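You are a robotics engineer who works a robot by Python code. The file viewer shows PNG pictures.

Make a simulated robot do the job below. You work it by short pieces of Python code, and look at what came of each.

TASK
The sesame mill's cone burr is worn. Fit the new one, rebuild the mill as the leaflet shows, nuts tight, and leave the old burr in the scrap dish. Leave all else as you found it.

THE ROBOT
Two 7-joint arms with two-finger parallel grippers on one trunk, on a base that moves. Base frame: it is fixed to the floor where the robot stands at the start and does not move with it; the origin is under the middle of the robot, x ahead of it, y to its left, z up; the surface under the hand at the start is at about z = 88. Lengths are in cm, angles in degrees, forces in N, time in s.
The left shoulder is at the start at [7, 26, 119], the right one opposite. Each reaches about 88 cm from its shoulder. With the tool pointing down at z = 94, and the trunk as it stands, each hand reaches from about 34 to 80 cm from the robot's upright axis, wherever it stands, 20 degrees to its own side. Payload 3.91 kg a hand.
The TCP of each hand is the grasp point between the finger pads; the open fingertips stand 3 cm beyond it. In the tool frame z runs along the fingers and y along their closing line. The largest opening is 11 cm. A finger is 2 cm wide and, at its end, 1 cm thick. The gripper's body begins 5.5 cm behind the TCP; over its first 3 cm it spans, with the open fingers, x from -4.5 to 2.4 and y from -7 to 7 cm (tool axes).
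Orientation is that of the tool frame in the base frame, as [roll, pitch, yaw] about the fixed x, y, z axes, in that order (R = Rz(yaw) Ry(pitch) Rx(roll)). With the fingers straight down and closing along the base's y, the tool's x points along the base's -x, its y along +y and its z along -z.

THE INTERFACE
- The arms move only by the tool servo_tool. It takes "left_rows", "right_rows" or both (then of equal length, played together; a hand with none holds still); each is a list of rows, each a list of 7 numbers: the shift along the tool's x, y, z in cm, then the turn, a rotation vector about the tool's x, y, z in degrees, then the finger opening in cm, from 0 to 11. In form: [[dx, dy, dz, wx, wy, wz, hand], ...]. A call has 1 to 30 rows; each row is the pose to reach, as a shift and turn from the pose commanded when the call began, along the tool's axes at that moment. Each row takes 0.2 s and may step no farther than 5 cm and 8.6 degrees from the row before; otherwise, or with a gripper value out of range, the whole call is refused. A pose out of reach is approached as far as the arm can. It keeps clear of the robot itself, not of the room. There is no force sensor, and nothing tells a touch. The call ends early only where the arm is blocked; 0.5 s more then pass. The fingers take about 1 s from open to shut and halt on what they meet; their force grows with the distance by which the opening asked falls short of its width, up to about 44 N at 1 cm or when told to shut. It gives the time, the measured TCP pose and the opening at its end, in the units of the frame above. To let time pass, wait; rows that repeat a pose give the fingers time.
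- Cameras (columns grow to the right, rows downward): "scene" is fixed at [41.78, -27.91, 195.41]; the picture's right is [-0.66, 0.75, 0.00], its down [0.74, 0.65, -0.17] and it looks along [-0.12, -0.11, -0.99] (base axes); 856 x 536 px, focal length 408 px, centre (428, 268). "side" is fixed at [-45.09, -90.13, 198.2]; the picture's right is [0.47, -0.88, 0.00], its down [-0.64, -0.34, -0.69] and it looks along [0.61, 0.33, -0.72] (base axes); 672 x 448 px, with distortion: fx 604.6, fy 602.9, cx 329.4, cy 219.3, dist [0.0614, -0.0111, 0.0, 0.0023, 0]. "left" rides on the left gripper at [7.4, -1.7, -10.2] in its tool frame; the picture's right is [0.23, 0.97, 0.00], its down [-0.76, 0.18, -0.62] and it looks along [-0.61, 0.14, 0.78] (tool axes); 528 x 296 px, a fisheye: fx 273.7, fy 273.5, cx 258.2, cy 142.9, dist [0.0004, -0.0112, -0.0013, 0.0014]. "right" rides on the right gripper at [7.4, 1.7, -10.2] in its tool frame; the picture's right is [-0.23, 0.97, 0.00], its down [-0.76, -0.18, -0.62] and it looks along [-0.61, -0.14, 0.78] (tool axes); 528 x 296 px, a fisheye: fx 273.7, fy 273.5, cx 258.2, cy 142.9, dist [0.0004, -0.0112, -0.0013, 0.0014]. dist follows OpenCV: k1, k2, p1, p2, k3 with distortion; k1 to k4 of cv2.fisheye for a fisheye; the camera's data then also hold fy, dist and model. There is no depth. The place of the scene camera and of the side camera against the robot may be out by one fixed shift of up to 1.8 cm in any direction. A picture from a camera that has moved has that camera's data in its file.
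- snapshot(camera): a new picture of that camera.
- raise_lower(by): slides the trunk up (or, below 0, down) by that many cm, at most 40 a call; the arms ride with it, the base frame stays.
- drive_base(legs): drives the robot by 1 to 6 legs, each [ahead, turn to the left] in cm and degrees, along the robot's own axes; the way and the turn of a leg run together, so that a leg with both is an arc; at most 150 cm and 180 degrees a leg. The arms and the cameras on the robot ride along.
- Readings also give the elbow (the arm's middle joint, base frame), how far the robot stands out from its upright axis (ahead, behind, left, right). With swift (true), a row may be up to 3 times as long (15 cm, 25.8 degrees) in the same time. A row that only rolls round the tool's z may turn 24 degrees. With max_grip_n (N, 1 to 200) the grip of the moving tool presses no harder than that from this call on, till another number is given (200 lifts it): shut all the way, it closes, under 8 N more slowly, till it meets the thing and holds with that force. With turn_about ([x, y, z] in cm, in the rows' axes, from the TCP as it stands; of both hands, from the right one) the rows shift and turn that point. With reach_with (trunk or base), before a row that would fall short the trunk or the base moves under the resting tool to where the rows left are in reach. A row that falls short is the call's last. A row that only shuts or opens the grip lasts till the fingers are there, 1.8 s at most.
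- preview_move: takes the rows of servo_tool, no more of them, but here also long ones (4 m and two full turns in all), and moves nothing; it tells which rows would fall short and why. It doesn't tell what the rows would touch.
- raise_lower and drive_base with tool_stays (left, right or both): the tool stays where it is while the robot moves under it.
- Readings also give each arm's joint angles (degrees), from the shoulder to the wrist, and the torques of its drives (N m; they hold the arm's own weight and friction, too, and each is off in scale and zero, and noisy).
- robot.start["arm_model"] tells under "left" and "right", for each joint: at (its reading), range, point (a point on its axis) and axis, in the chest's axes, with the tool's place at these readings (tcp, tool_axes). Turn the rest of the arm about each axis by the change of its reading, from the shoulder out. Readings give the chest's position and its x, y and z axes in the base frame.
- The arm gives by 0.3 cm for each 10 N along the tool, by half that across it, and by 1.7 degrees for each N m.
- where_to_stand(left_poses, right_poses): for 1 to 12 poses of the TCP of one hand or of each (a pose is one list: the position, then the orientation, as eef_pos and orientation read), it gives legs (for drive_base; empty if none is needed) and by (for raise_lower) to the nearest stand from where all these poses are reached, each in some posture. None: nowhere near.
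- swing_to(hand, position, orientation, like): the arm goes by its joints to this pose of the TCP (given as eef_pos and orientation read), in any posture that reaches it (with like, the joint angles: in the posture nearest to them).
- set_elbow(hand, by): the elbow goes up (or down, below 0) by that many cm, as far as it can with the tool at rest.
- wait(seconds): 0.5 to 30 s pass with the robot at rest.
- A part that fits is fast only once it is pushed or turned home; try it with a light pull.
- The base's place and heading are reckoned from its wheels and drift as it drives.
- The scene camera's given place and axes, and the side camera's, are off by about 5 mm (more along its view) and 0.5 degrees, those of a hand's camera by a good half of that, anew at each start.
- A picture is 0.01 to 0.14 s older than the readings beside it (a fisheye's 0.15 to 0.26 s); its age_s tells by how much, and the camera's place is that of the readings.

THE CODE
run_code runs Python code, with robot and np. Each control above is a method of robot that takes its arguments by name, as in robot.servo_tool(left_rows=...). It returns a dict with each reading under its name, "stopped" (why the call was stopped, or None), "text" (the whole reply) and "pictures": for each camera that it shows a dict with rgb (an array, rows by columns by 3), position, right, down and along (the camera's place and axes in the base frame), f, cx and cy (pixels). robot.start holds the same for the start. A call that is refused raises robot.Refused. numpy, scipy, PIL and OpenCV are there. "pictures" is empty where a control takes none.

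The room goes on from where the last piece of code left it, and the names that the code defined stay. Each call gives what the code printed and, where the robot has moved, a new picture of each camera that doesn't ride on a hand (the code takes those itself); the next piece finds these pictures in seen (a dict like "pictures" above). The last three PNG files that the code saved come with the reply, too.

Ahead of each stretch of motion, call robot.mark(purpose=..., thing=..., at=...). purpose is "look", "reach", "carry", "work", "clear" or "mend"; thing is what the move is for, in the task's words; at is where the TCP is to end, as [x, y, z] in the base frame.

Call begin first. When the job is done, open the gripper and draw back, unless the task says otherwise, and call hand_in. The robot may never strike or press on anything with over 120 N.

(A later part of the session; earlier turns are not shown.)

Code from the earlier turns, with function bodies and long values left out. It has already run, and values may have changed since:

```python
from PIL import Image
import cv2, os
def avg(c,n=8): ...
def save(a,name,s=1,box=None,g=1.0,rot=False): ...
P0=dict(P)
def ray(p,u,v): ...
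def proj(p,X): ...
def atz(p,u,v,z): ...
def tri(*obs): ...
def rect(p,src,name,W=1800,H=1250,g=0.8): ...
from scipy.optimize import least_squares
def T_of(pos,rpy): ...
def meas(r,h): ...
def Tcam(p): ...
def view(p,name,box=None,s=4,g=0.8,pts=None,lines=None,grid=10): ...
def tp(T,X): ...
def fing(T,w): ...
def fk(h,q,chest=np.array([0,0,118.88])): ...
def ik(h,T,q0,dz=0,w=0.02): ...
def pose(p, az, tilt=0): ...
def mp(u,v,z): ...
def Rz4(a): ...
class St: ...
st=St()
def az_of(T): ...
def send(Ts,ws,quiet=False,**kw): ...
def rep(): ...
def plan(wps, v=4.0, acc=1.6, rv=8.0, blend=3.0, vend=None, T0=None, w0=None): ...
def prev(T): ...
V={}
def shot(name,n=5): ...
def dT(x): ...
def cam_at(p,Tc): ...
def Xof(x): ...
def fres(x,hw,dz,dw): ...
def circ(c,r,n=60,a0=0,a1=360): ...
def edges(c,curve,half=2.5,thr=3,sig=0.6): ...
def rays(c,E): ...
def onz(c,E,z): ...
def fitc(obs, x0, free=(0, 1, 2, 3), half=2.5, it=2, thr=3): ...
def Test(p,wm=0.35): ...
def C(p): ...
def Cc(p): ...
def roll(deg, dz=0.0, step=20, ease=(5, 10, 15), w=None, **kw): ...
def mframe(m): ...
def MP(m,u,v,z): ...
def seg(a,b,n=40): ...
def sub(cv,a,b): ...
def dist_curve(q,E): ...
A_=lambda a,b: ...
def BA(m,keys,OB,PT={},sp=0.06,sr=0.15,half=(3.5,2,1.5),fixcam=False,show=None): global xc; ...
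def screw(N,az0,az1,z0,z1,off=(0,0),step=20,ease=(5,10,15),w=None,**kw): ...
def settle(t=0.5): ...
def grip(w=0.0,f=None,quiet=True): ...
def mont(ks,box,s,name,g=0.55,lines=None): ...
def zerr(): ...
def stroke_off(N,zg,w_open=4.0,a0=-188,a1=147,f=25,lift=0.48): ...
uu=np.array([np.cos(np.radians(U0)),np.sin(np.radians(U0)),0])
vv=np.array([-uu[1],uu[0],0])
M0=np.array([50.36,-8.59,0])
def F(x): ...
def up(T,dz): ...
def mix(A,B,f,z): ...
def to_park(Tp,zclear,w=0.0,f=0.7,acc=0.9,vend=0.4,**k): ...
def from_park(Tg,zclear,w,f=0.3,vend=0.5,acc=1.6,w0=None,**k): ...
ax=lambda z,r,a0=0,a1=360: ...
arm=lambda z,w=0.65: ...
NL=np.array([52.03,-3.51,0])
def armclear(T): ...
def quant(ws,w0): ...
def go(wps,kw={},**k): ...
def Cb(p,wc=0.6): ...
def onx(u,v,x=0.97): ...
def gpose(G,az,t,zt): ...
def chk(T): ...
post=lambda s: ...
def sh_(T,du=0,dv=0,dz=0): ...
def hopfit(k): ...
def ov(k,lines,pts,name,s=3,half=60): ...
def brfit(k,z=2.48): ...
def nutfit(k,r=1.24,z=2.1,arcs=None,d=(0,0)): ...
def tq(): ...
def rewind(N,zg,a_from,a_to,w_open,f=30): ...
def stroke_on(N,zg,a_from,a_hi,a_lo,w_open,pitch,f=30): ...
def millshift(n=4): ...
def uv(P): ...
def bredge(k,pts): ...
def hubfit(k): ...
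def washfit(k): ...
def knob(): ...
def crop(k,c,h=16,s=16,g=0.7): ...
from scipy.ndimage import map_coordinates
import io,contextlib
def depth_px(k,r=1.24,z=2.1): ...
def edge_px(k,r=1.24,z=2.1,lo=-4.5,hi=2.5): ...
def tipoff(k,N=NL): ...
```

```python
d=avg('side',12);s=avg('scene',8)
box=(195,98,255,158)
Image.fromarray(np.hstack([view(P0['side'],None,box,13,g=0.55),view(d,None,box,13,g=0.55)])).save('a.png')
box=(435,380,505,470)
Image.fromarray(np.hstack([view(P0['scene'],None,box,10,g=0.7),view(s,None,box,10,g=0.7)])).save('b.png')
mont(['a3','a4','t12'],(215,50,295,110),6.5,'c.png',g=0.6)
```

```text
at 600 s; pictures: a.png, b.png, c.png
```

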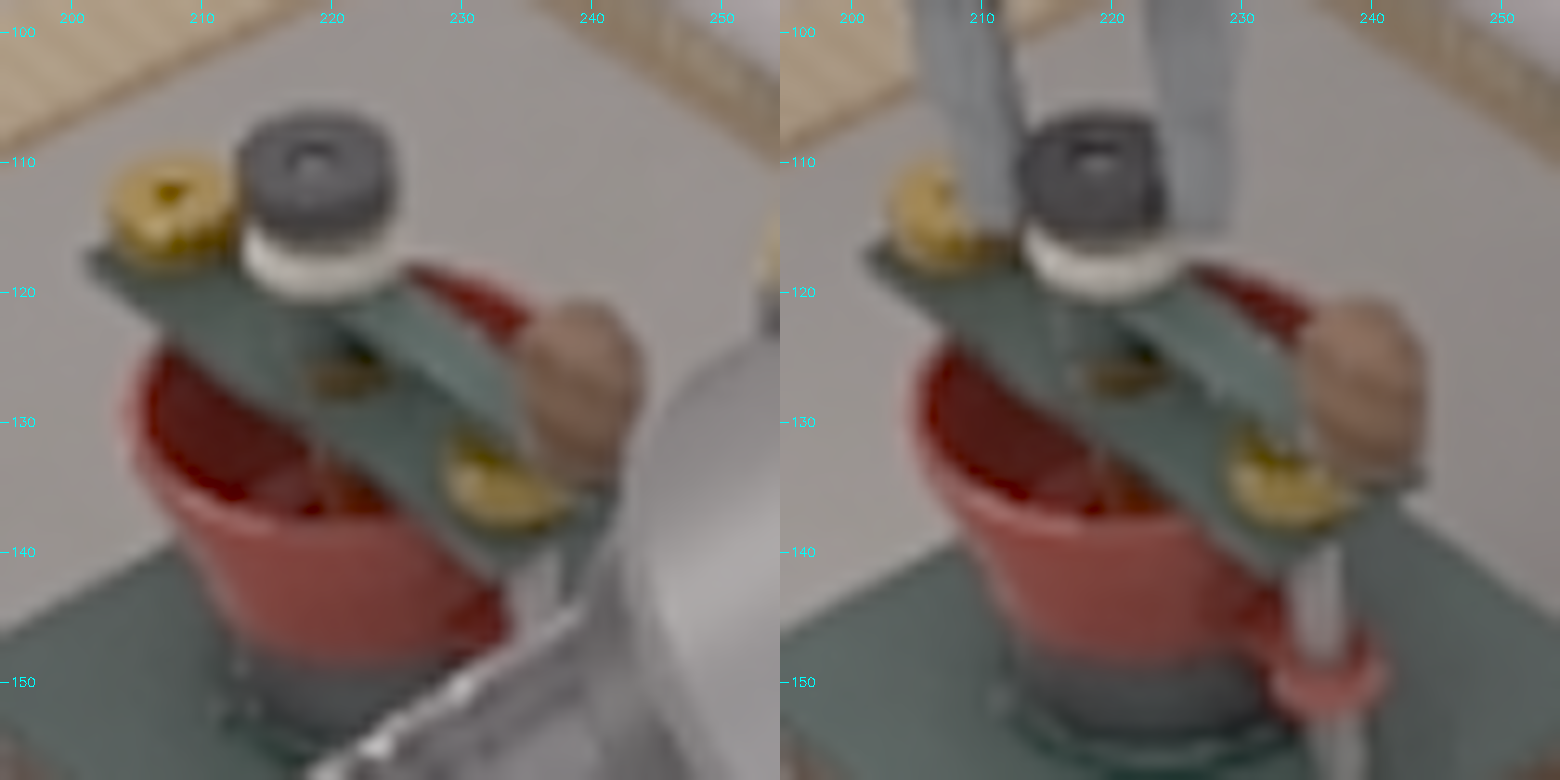

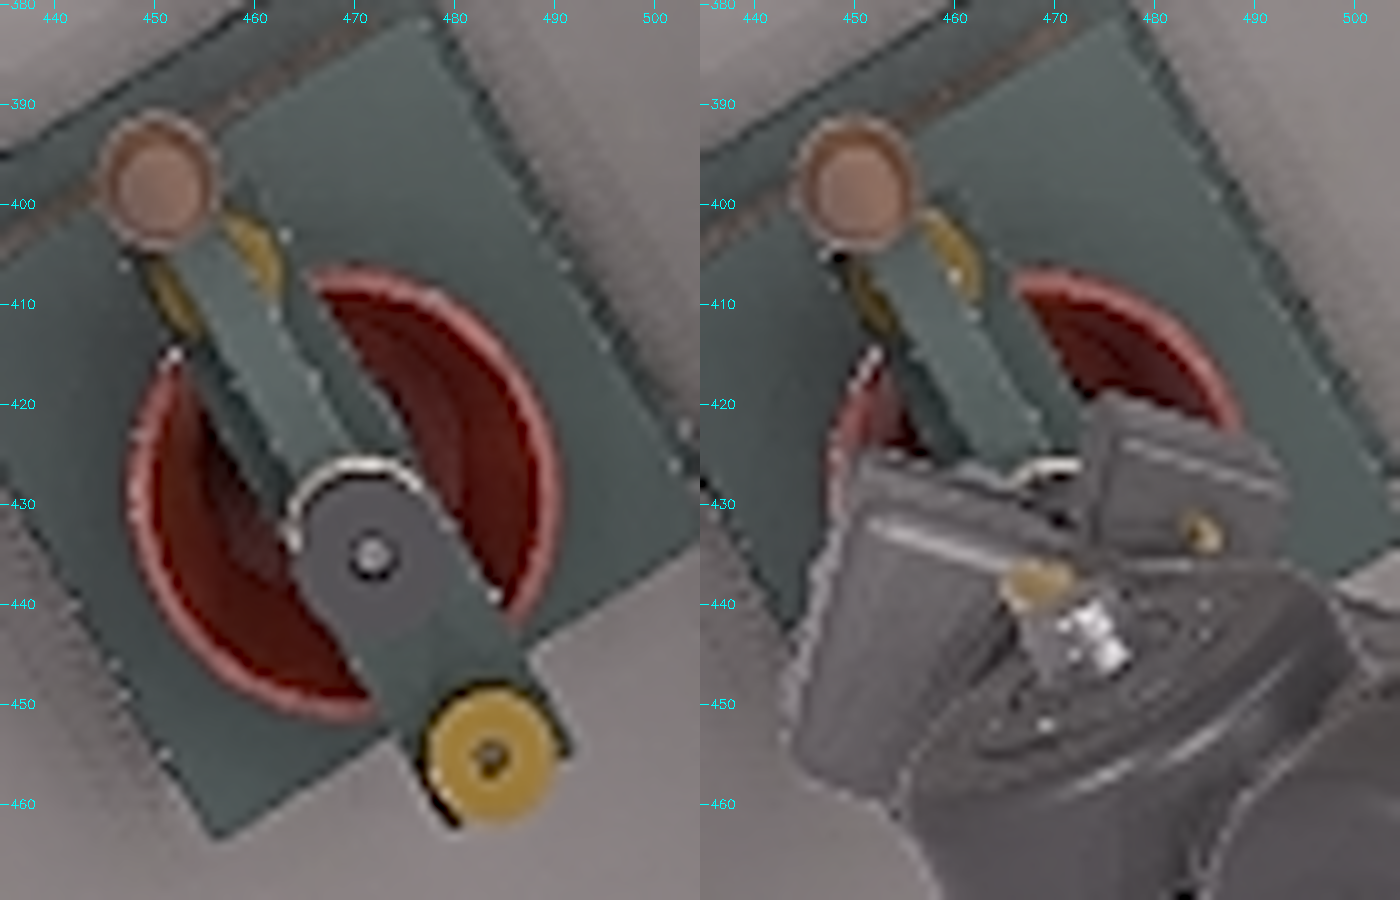

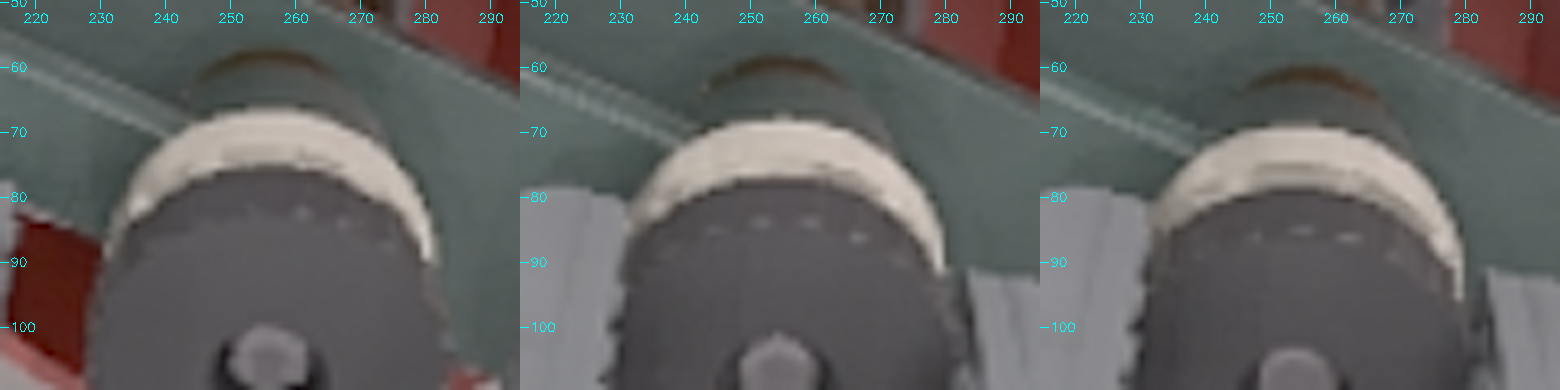

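```python
Image.fromarray(np.vstack([np.hstack([view(V[k],None,(226,74,282,134),9,g=0.6,grid=5) for k in ks]) for ks in (['n18_4','n18_5','n19'],['r13','r14','r15'])])).save('a.png')
```

```text
at 600 s; pictures: a.png
```

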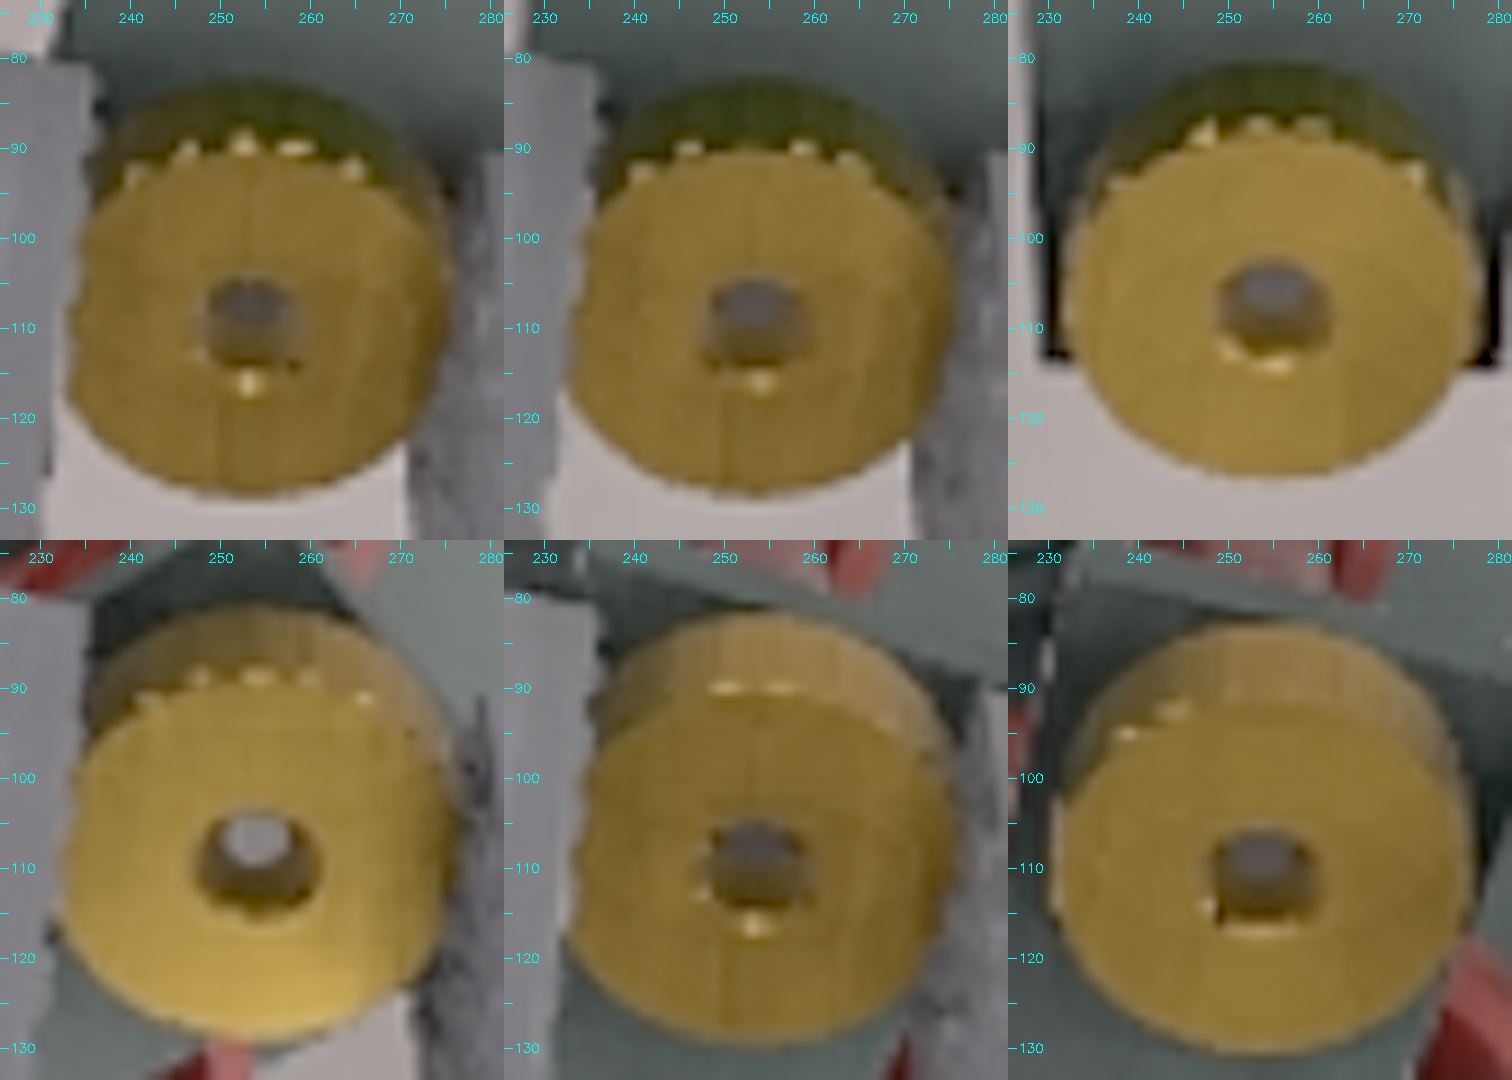

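```python
def linefit(k,u0,v0,v1,z=105.3,half=4):
    c=C(V[k]);pts=seg(mp(u0,v0,z),mp(u0,v1,z),40)-[0.08,0.08,0]
    q=proj(c,pts);ok=(q[:,0]>8)&(q[:,0]<520)&(q[:,1]>6)&(q[:,1]<165)
    if ok.sum()<10: return None
    E=edges(c,pts[ok],half,4)
    if len(E)<8: return None
    W=onz(c,E,z)[:,:2]-(np.array(M0[:2])-0.08);U=W@uu[:2];Vv=W@vv[:2]
    s=least_squares(lambda x:U-x[0]-x[1]*Vv,[np.median(U),0],loss='cauchy',f_scale=0.015)
    return round(float(s.x[0]),2),round(float(-np.degrees(s.x[1])),2),len(E),round(float(np.median(np.abs(s.fun))),3)
for k in ['a3','a4','n1','n2','r1','r2','g1','g2','g9','g10','n7','n8','n14','n19','r7','r8','r15','k7','k10','w6','t3','t4']:
    print(k,round(az_of(V[k]['Tcmd'])),'near',linefit(k,-1.6,-6,6,104.72 if 100<az_of(V[k]['Tcmd']) else 105.3),'far',linefit(k,1.6,-6,6))
```

```text
a3 176 near (-1.65, 0.01, 40, 0.076) far (1.7, 0.48, 30, 0.098)
a4 176 near (-1.58, -0.1, 38, 0.038) far (1.76, -0.33, 27, 0.125)
n1 179 near (-1.44, -0.62, 27, 0.009) far (1.5, -0.8, 37, 0.032)
n2 176 near (-1.55, -0.19, 13, 0.004) far (1.57, -0.25, 29, 0.012)
r1 175 near (-1.57, -0.44, 40, 0.043) far (1.53, -0.16, 34, 0.048)
r2 169 near (-1.37, -0.22, 39, 0.014) far (1.62, 1.4, 27, 0.036)
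g1 72 near (-1.71, -0.16, 32, 0.01) far (1.43, 0.01, 33, 0.013)
g2 72 near (-1.63, 0.16, 33, 0.014) far (1.48, 0.04, 34, 0.012)
g9 72 near (-1.6, 0.29, 33, 0.022) far (1.52, -0.2, 33, 0.011)
g10 72 near (-1.61, -0.07, 33, 0.012) far (1.53, -0.01, 33, 0.006)
n7 149 near (-1.55, -0.04, 28, 0.109) far (1.53, -0.26, 34, 0.019)
n8 149 near (-1.38, -0.27, 38, 0.009) far (1.5, -0.34, 30, 0.02)
n14 149 near (-1.42, -0.11, 39, 0.009) far (1.47, -0.38, 26, 0.006)
n19 -120 near (-1.67, -0.92, 20, 0.006) far (1.45, -0.19, 20, 0.008)
r7 143 near (-1.44, -0.46, 39, 0.022) far (1.46, -0.13, 32, 0.025)
r8 143 near (-1.4, -0.5, 38, 0.027) far (1.46, -0.1, 28, 0.019)
r15 -105 near (-1.64, 0.01, 18, 0.014) far (1.72, 1.29, 20, 0.015)
k7 72 near (-1.58, -0.59, 28, 0.02) far (1.58, -0.45, 29, 0.022)
k10 72 near (-1.56, -1.26, 35, 0.039) far (1.63, -0.64, 32, 0.021)
w6 72 near (-1.56, 1.1, 33, 0.046) far (1.49, -0.44, 26, 0.026)
t3 147 near (-1.5, -0.49, 38, 0.088) far (1.59, 1.61, 30, 0.046)
t4 147 near (-1.34, -0.34, 35, 0.031) far (1.58, -0.5, 17, 0.101)
at 600 s; pictures: none, as the robot has not moved
```

```python
T0=st.T.copy();Tend=pose([43,12,121],24)
robot.mark(purpose='clear',thing='black top nut',at=[43.0,12.0,121.0])
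grip(4.4)
shot('t14')
go([(up(T0,8),4.4),(Tend,9)],blend=3,acc=1.2,vend=0.8)
d=avg('side',12);s=avg('scene',10)
box=(180,90,275,190)
Image.fromarray(np.hstack([view(P0['side'],None,box,8,g=0.55),view(d,None,box,8,g=0.55)])).save('a.png')
box=(335,255,600,536)
Image.fromarray(np.hstack([view(P0['scene'],None,box,3,g=0.75,grid=20),view(s,None,box,3,g=0.75,grid=20)])).save('b.png')
mont(['t13','t14'],(190,40,320,150),6,'c.png',g=0.55)
print(millshift())
```

```text
t14 camTCP-cmd [-0.14 -0.26  0.06] rot [ 0.21  0.07 -0.14]
t 602.9 cmd [ 43.  12. 121.] az 24.0 err [ 0.02 -0.04  0.01] rot [0.1 0.2 0.2] w 8.93 q [159.0, 39.6, -119.9, 130.0, -71.6, 50.0, 41.0] tq [9.95, -7.0, 4.35, -6.26, 0.0, 0.07, -0.17]
(0.979, 0.51, array([-0.  , -0.12], dtype=float32))
at 603 s; pictures: scene, side, a.png, b.png, c.png
```

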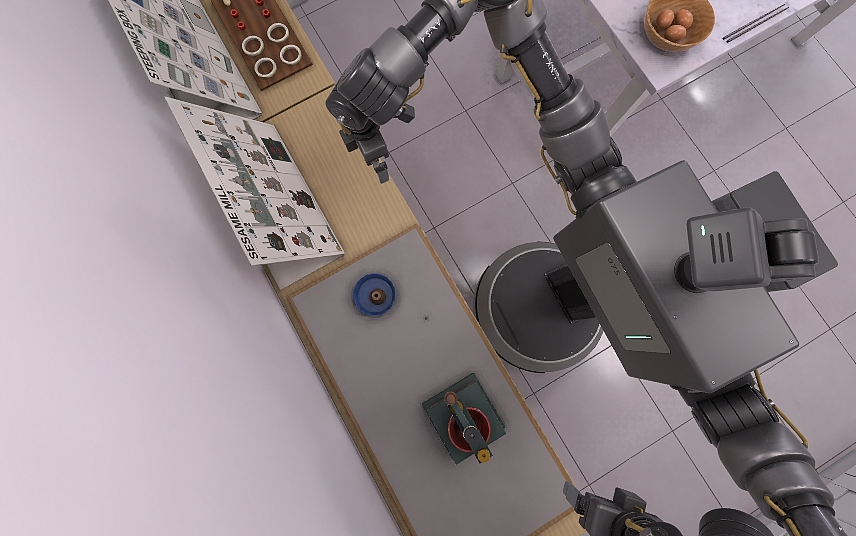

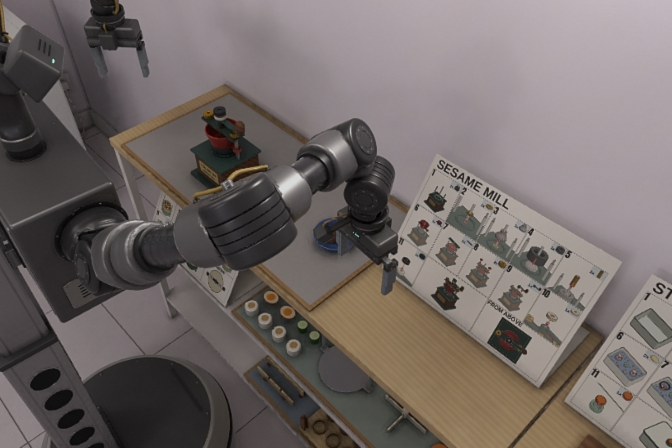

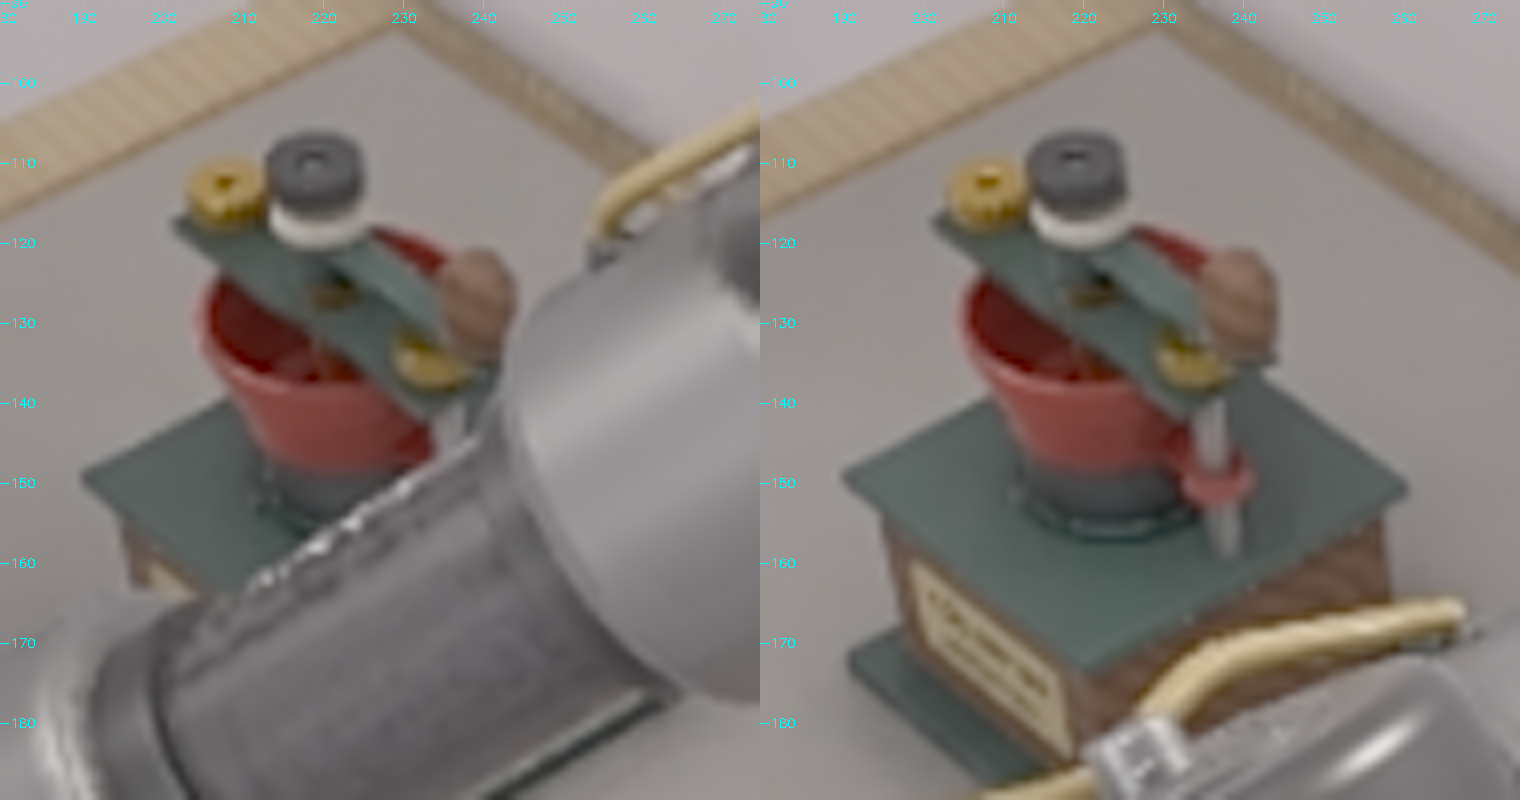

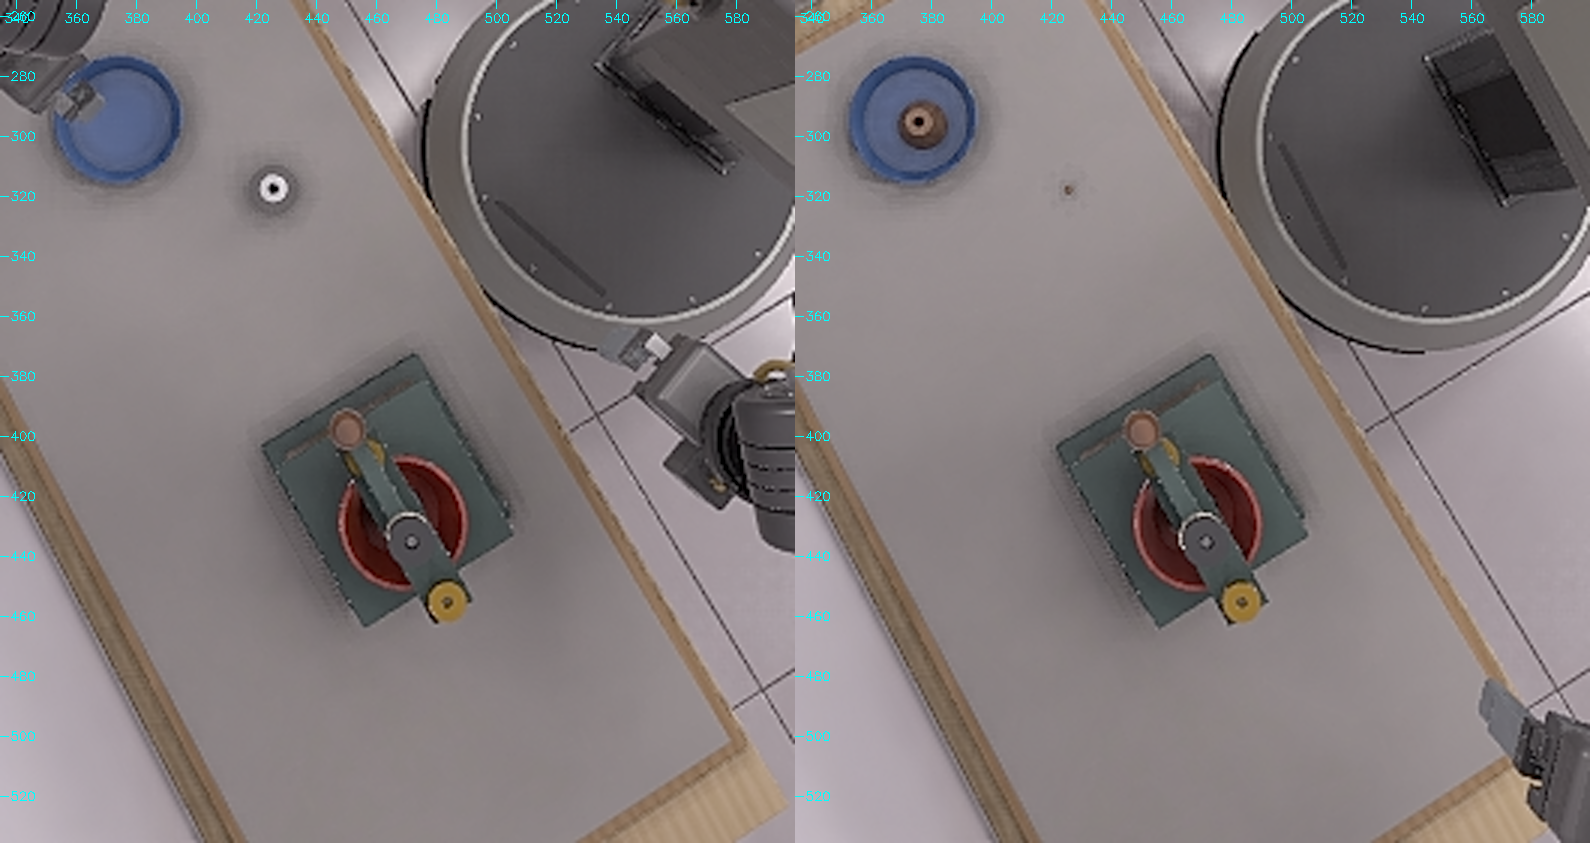

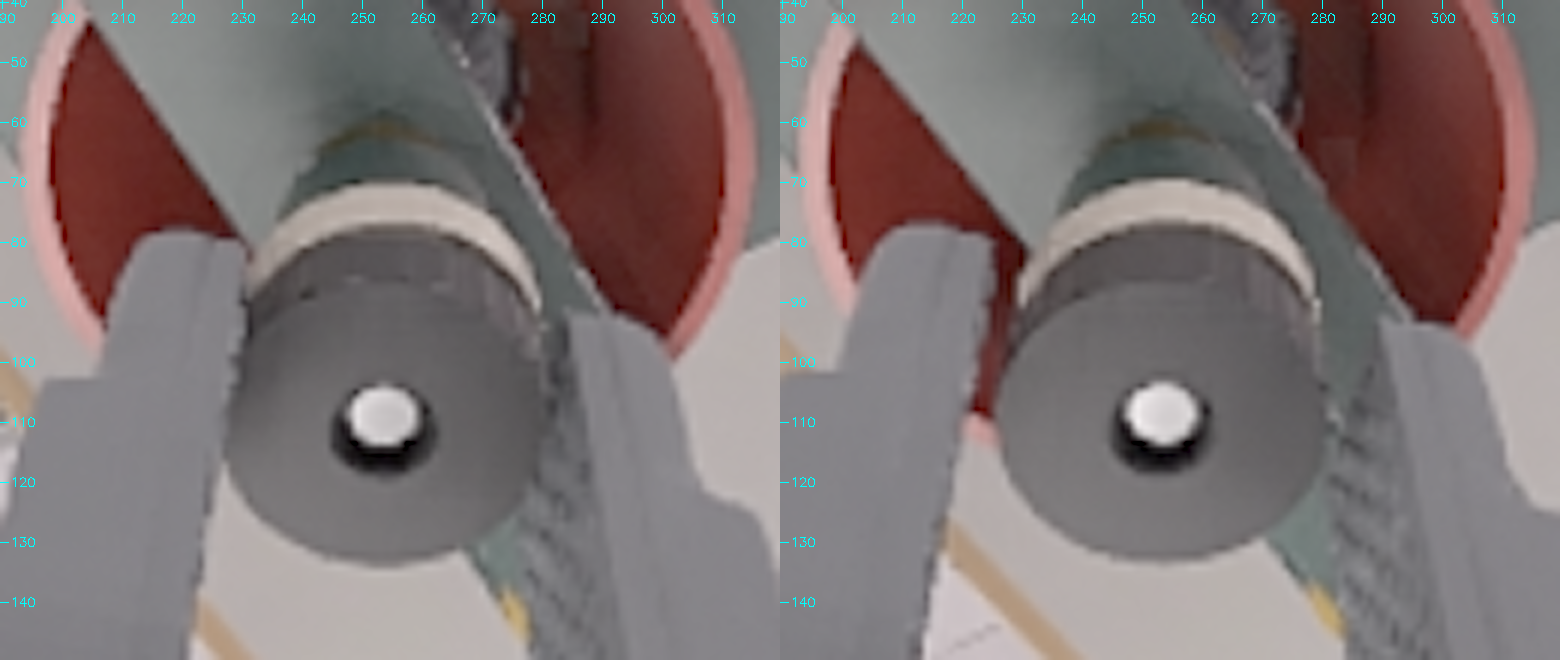

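```python
d=avg('side',16);s=avg('scene',12)
view(d,'a.png',(385,150,625,390),6,g=0.8,grid=0)
df=np.abs(cv2.GaussianBlur(s['rgb'],(0,0),1.2)-cv2.GaussianBlur(np.asarray(P0['scene']['rgb'],float),(0,0),1.2)).max(2)
Image.fromarray(np.clip(df*4,0,255).astype(np.uint8)).save('b.png')
print(st.r['right_gripper_width'],st.r['left_gripper_width'])
```

```text
10.97 8.93
at 603 s; pictures: a.png, b.png
```

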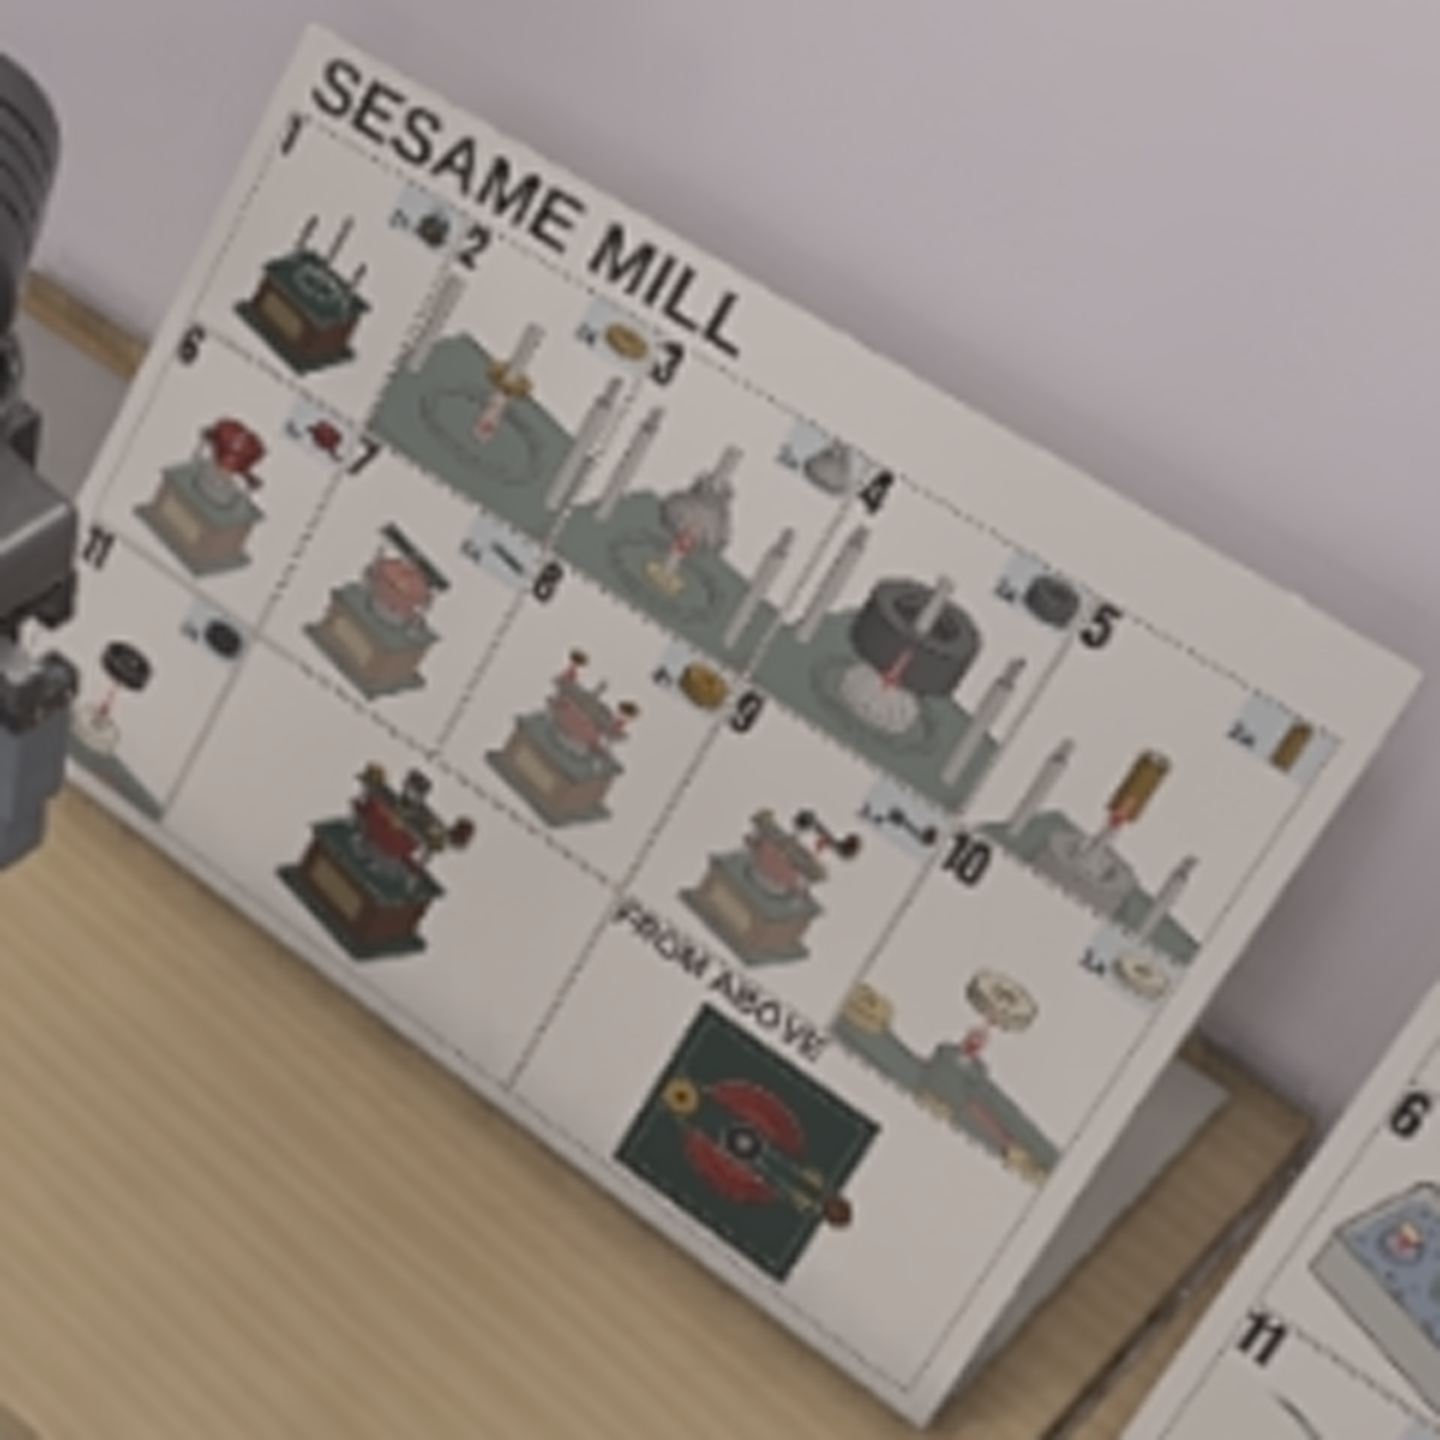

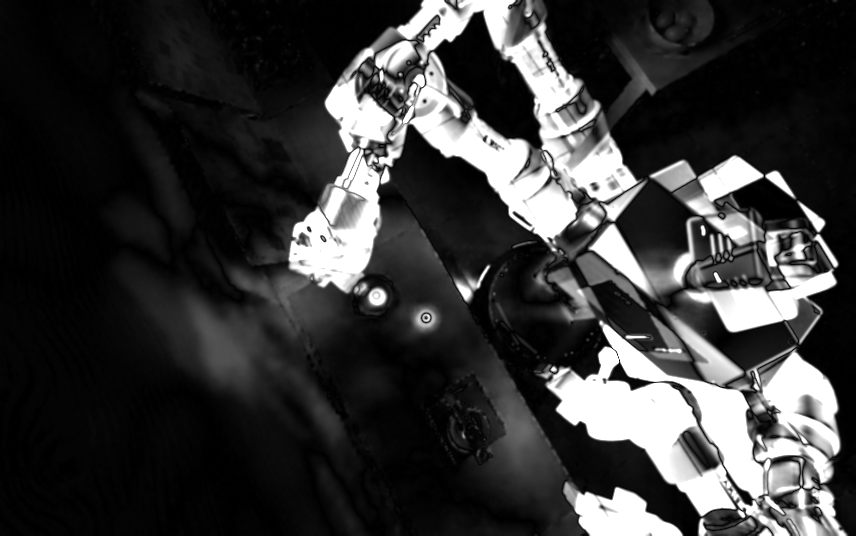

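Request:
hand_in()

```text
Handed in.
```

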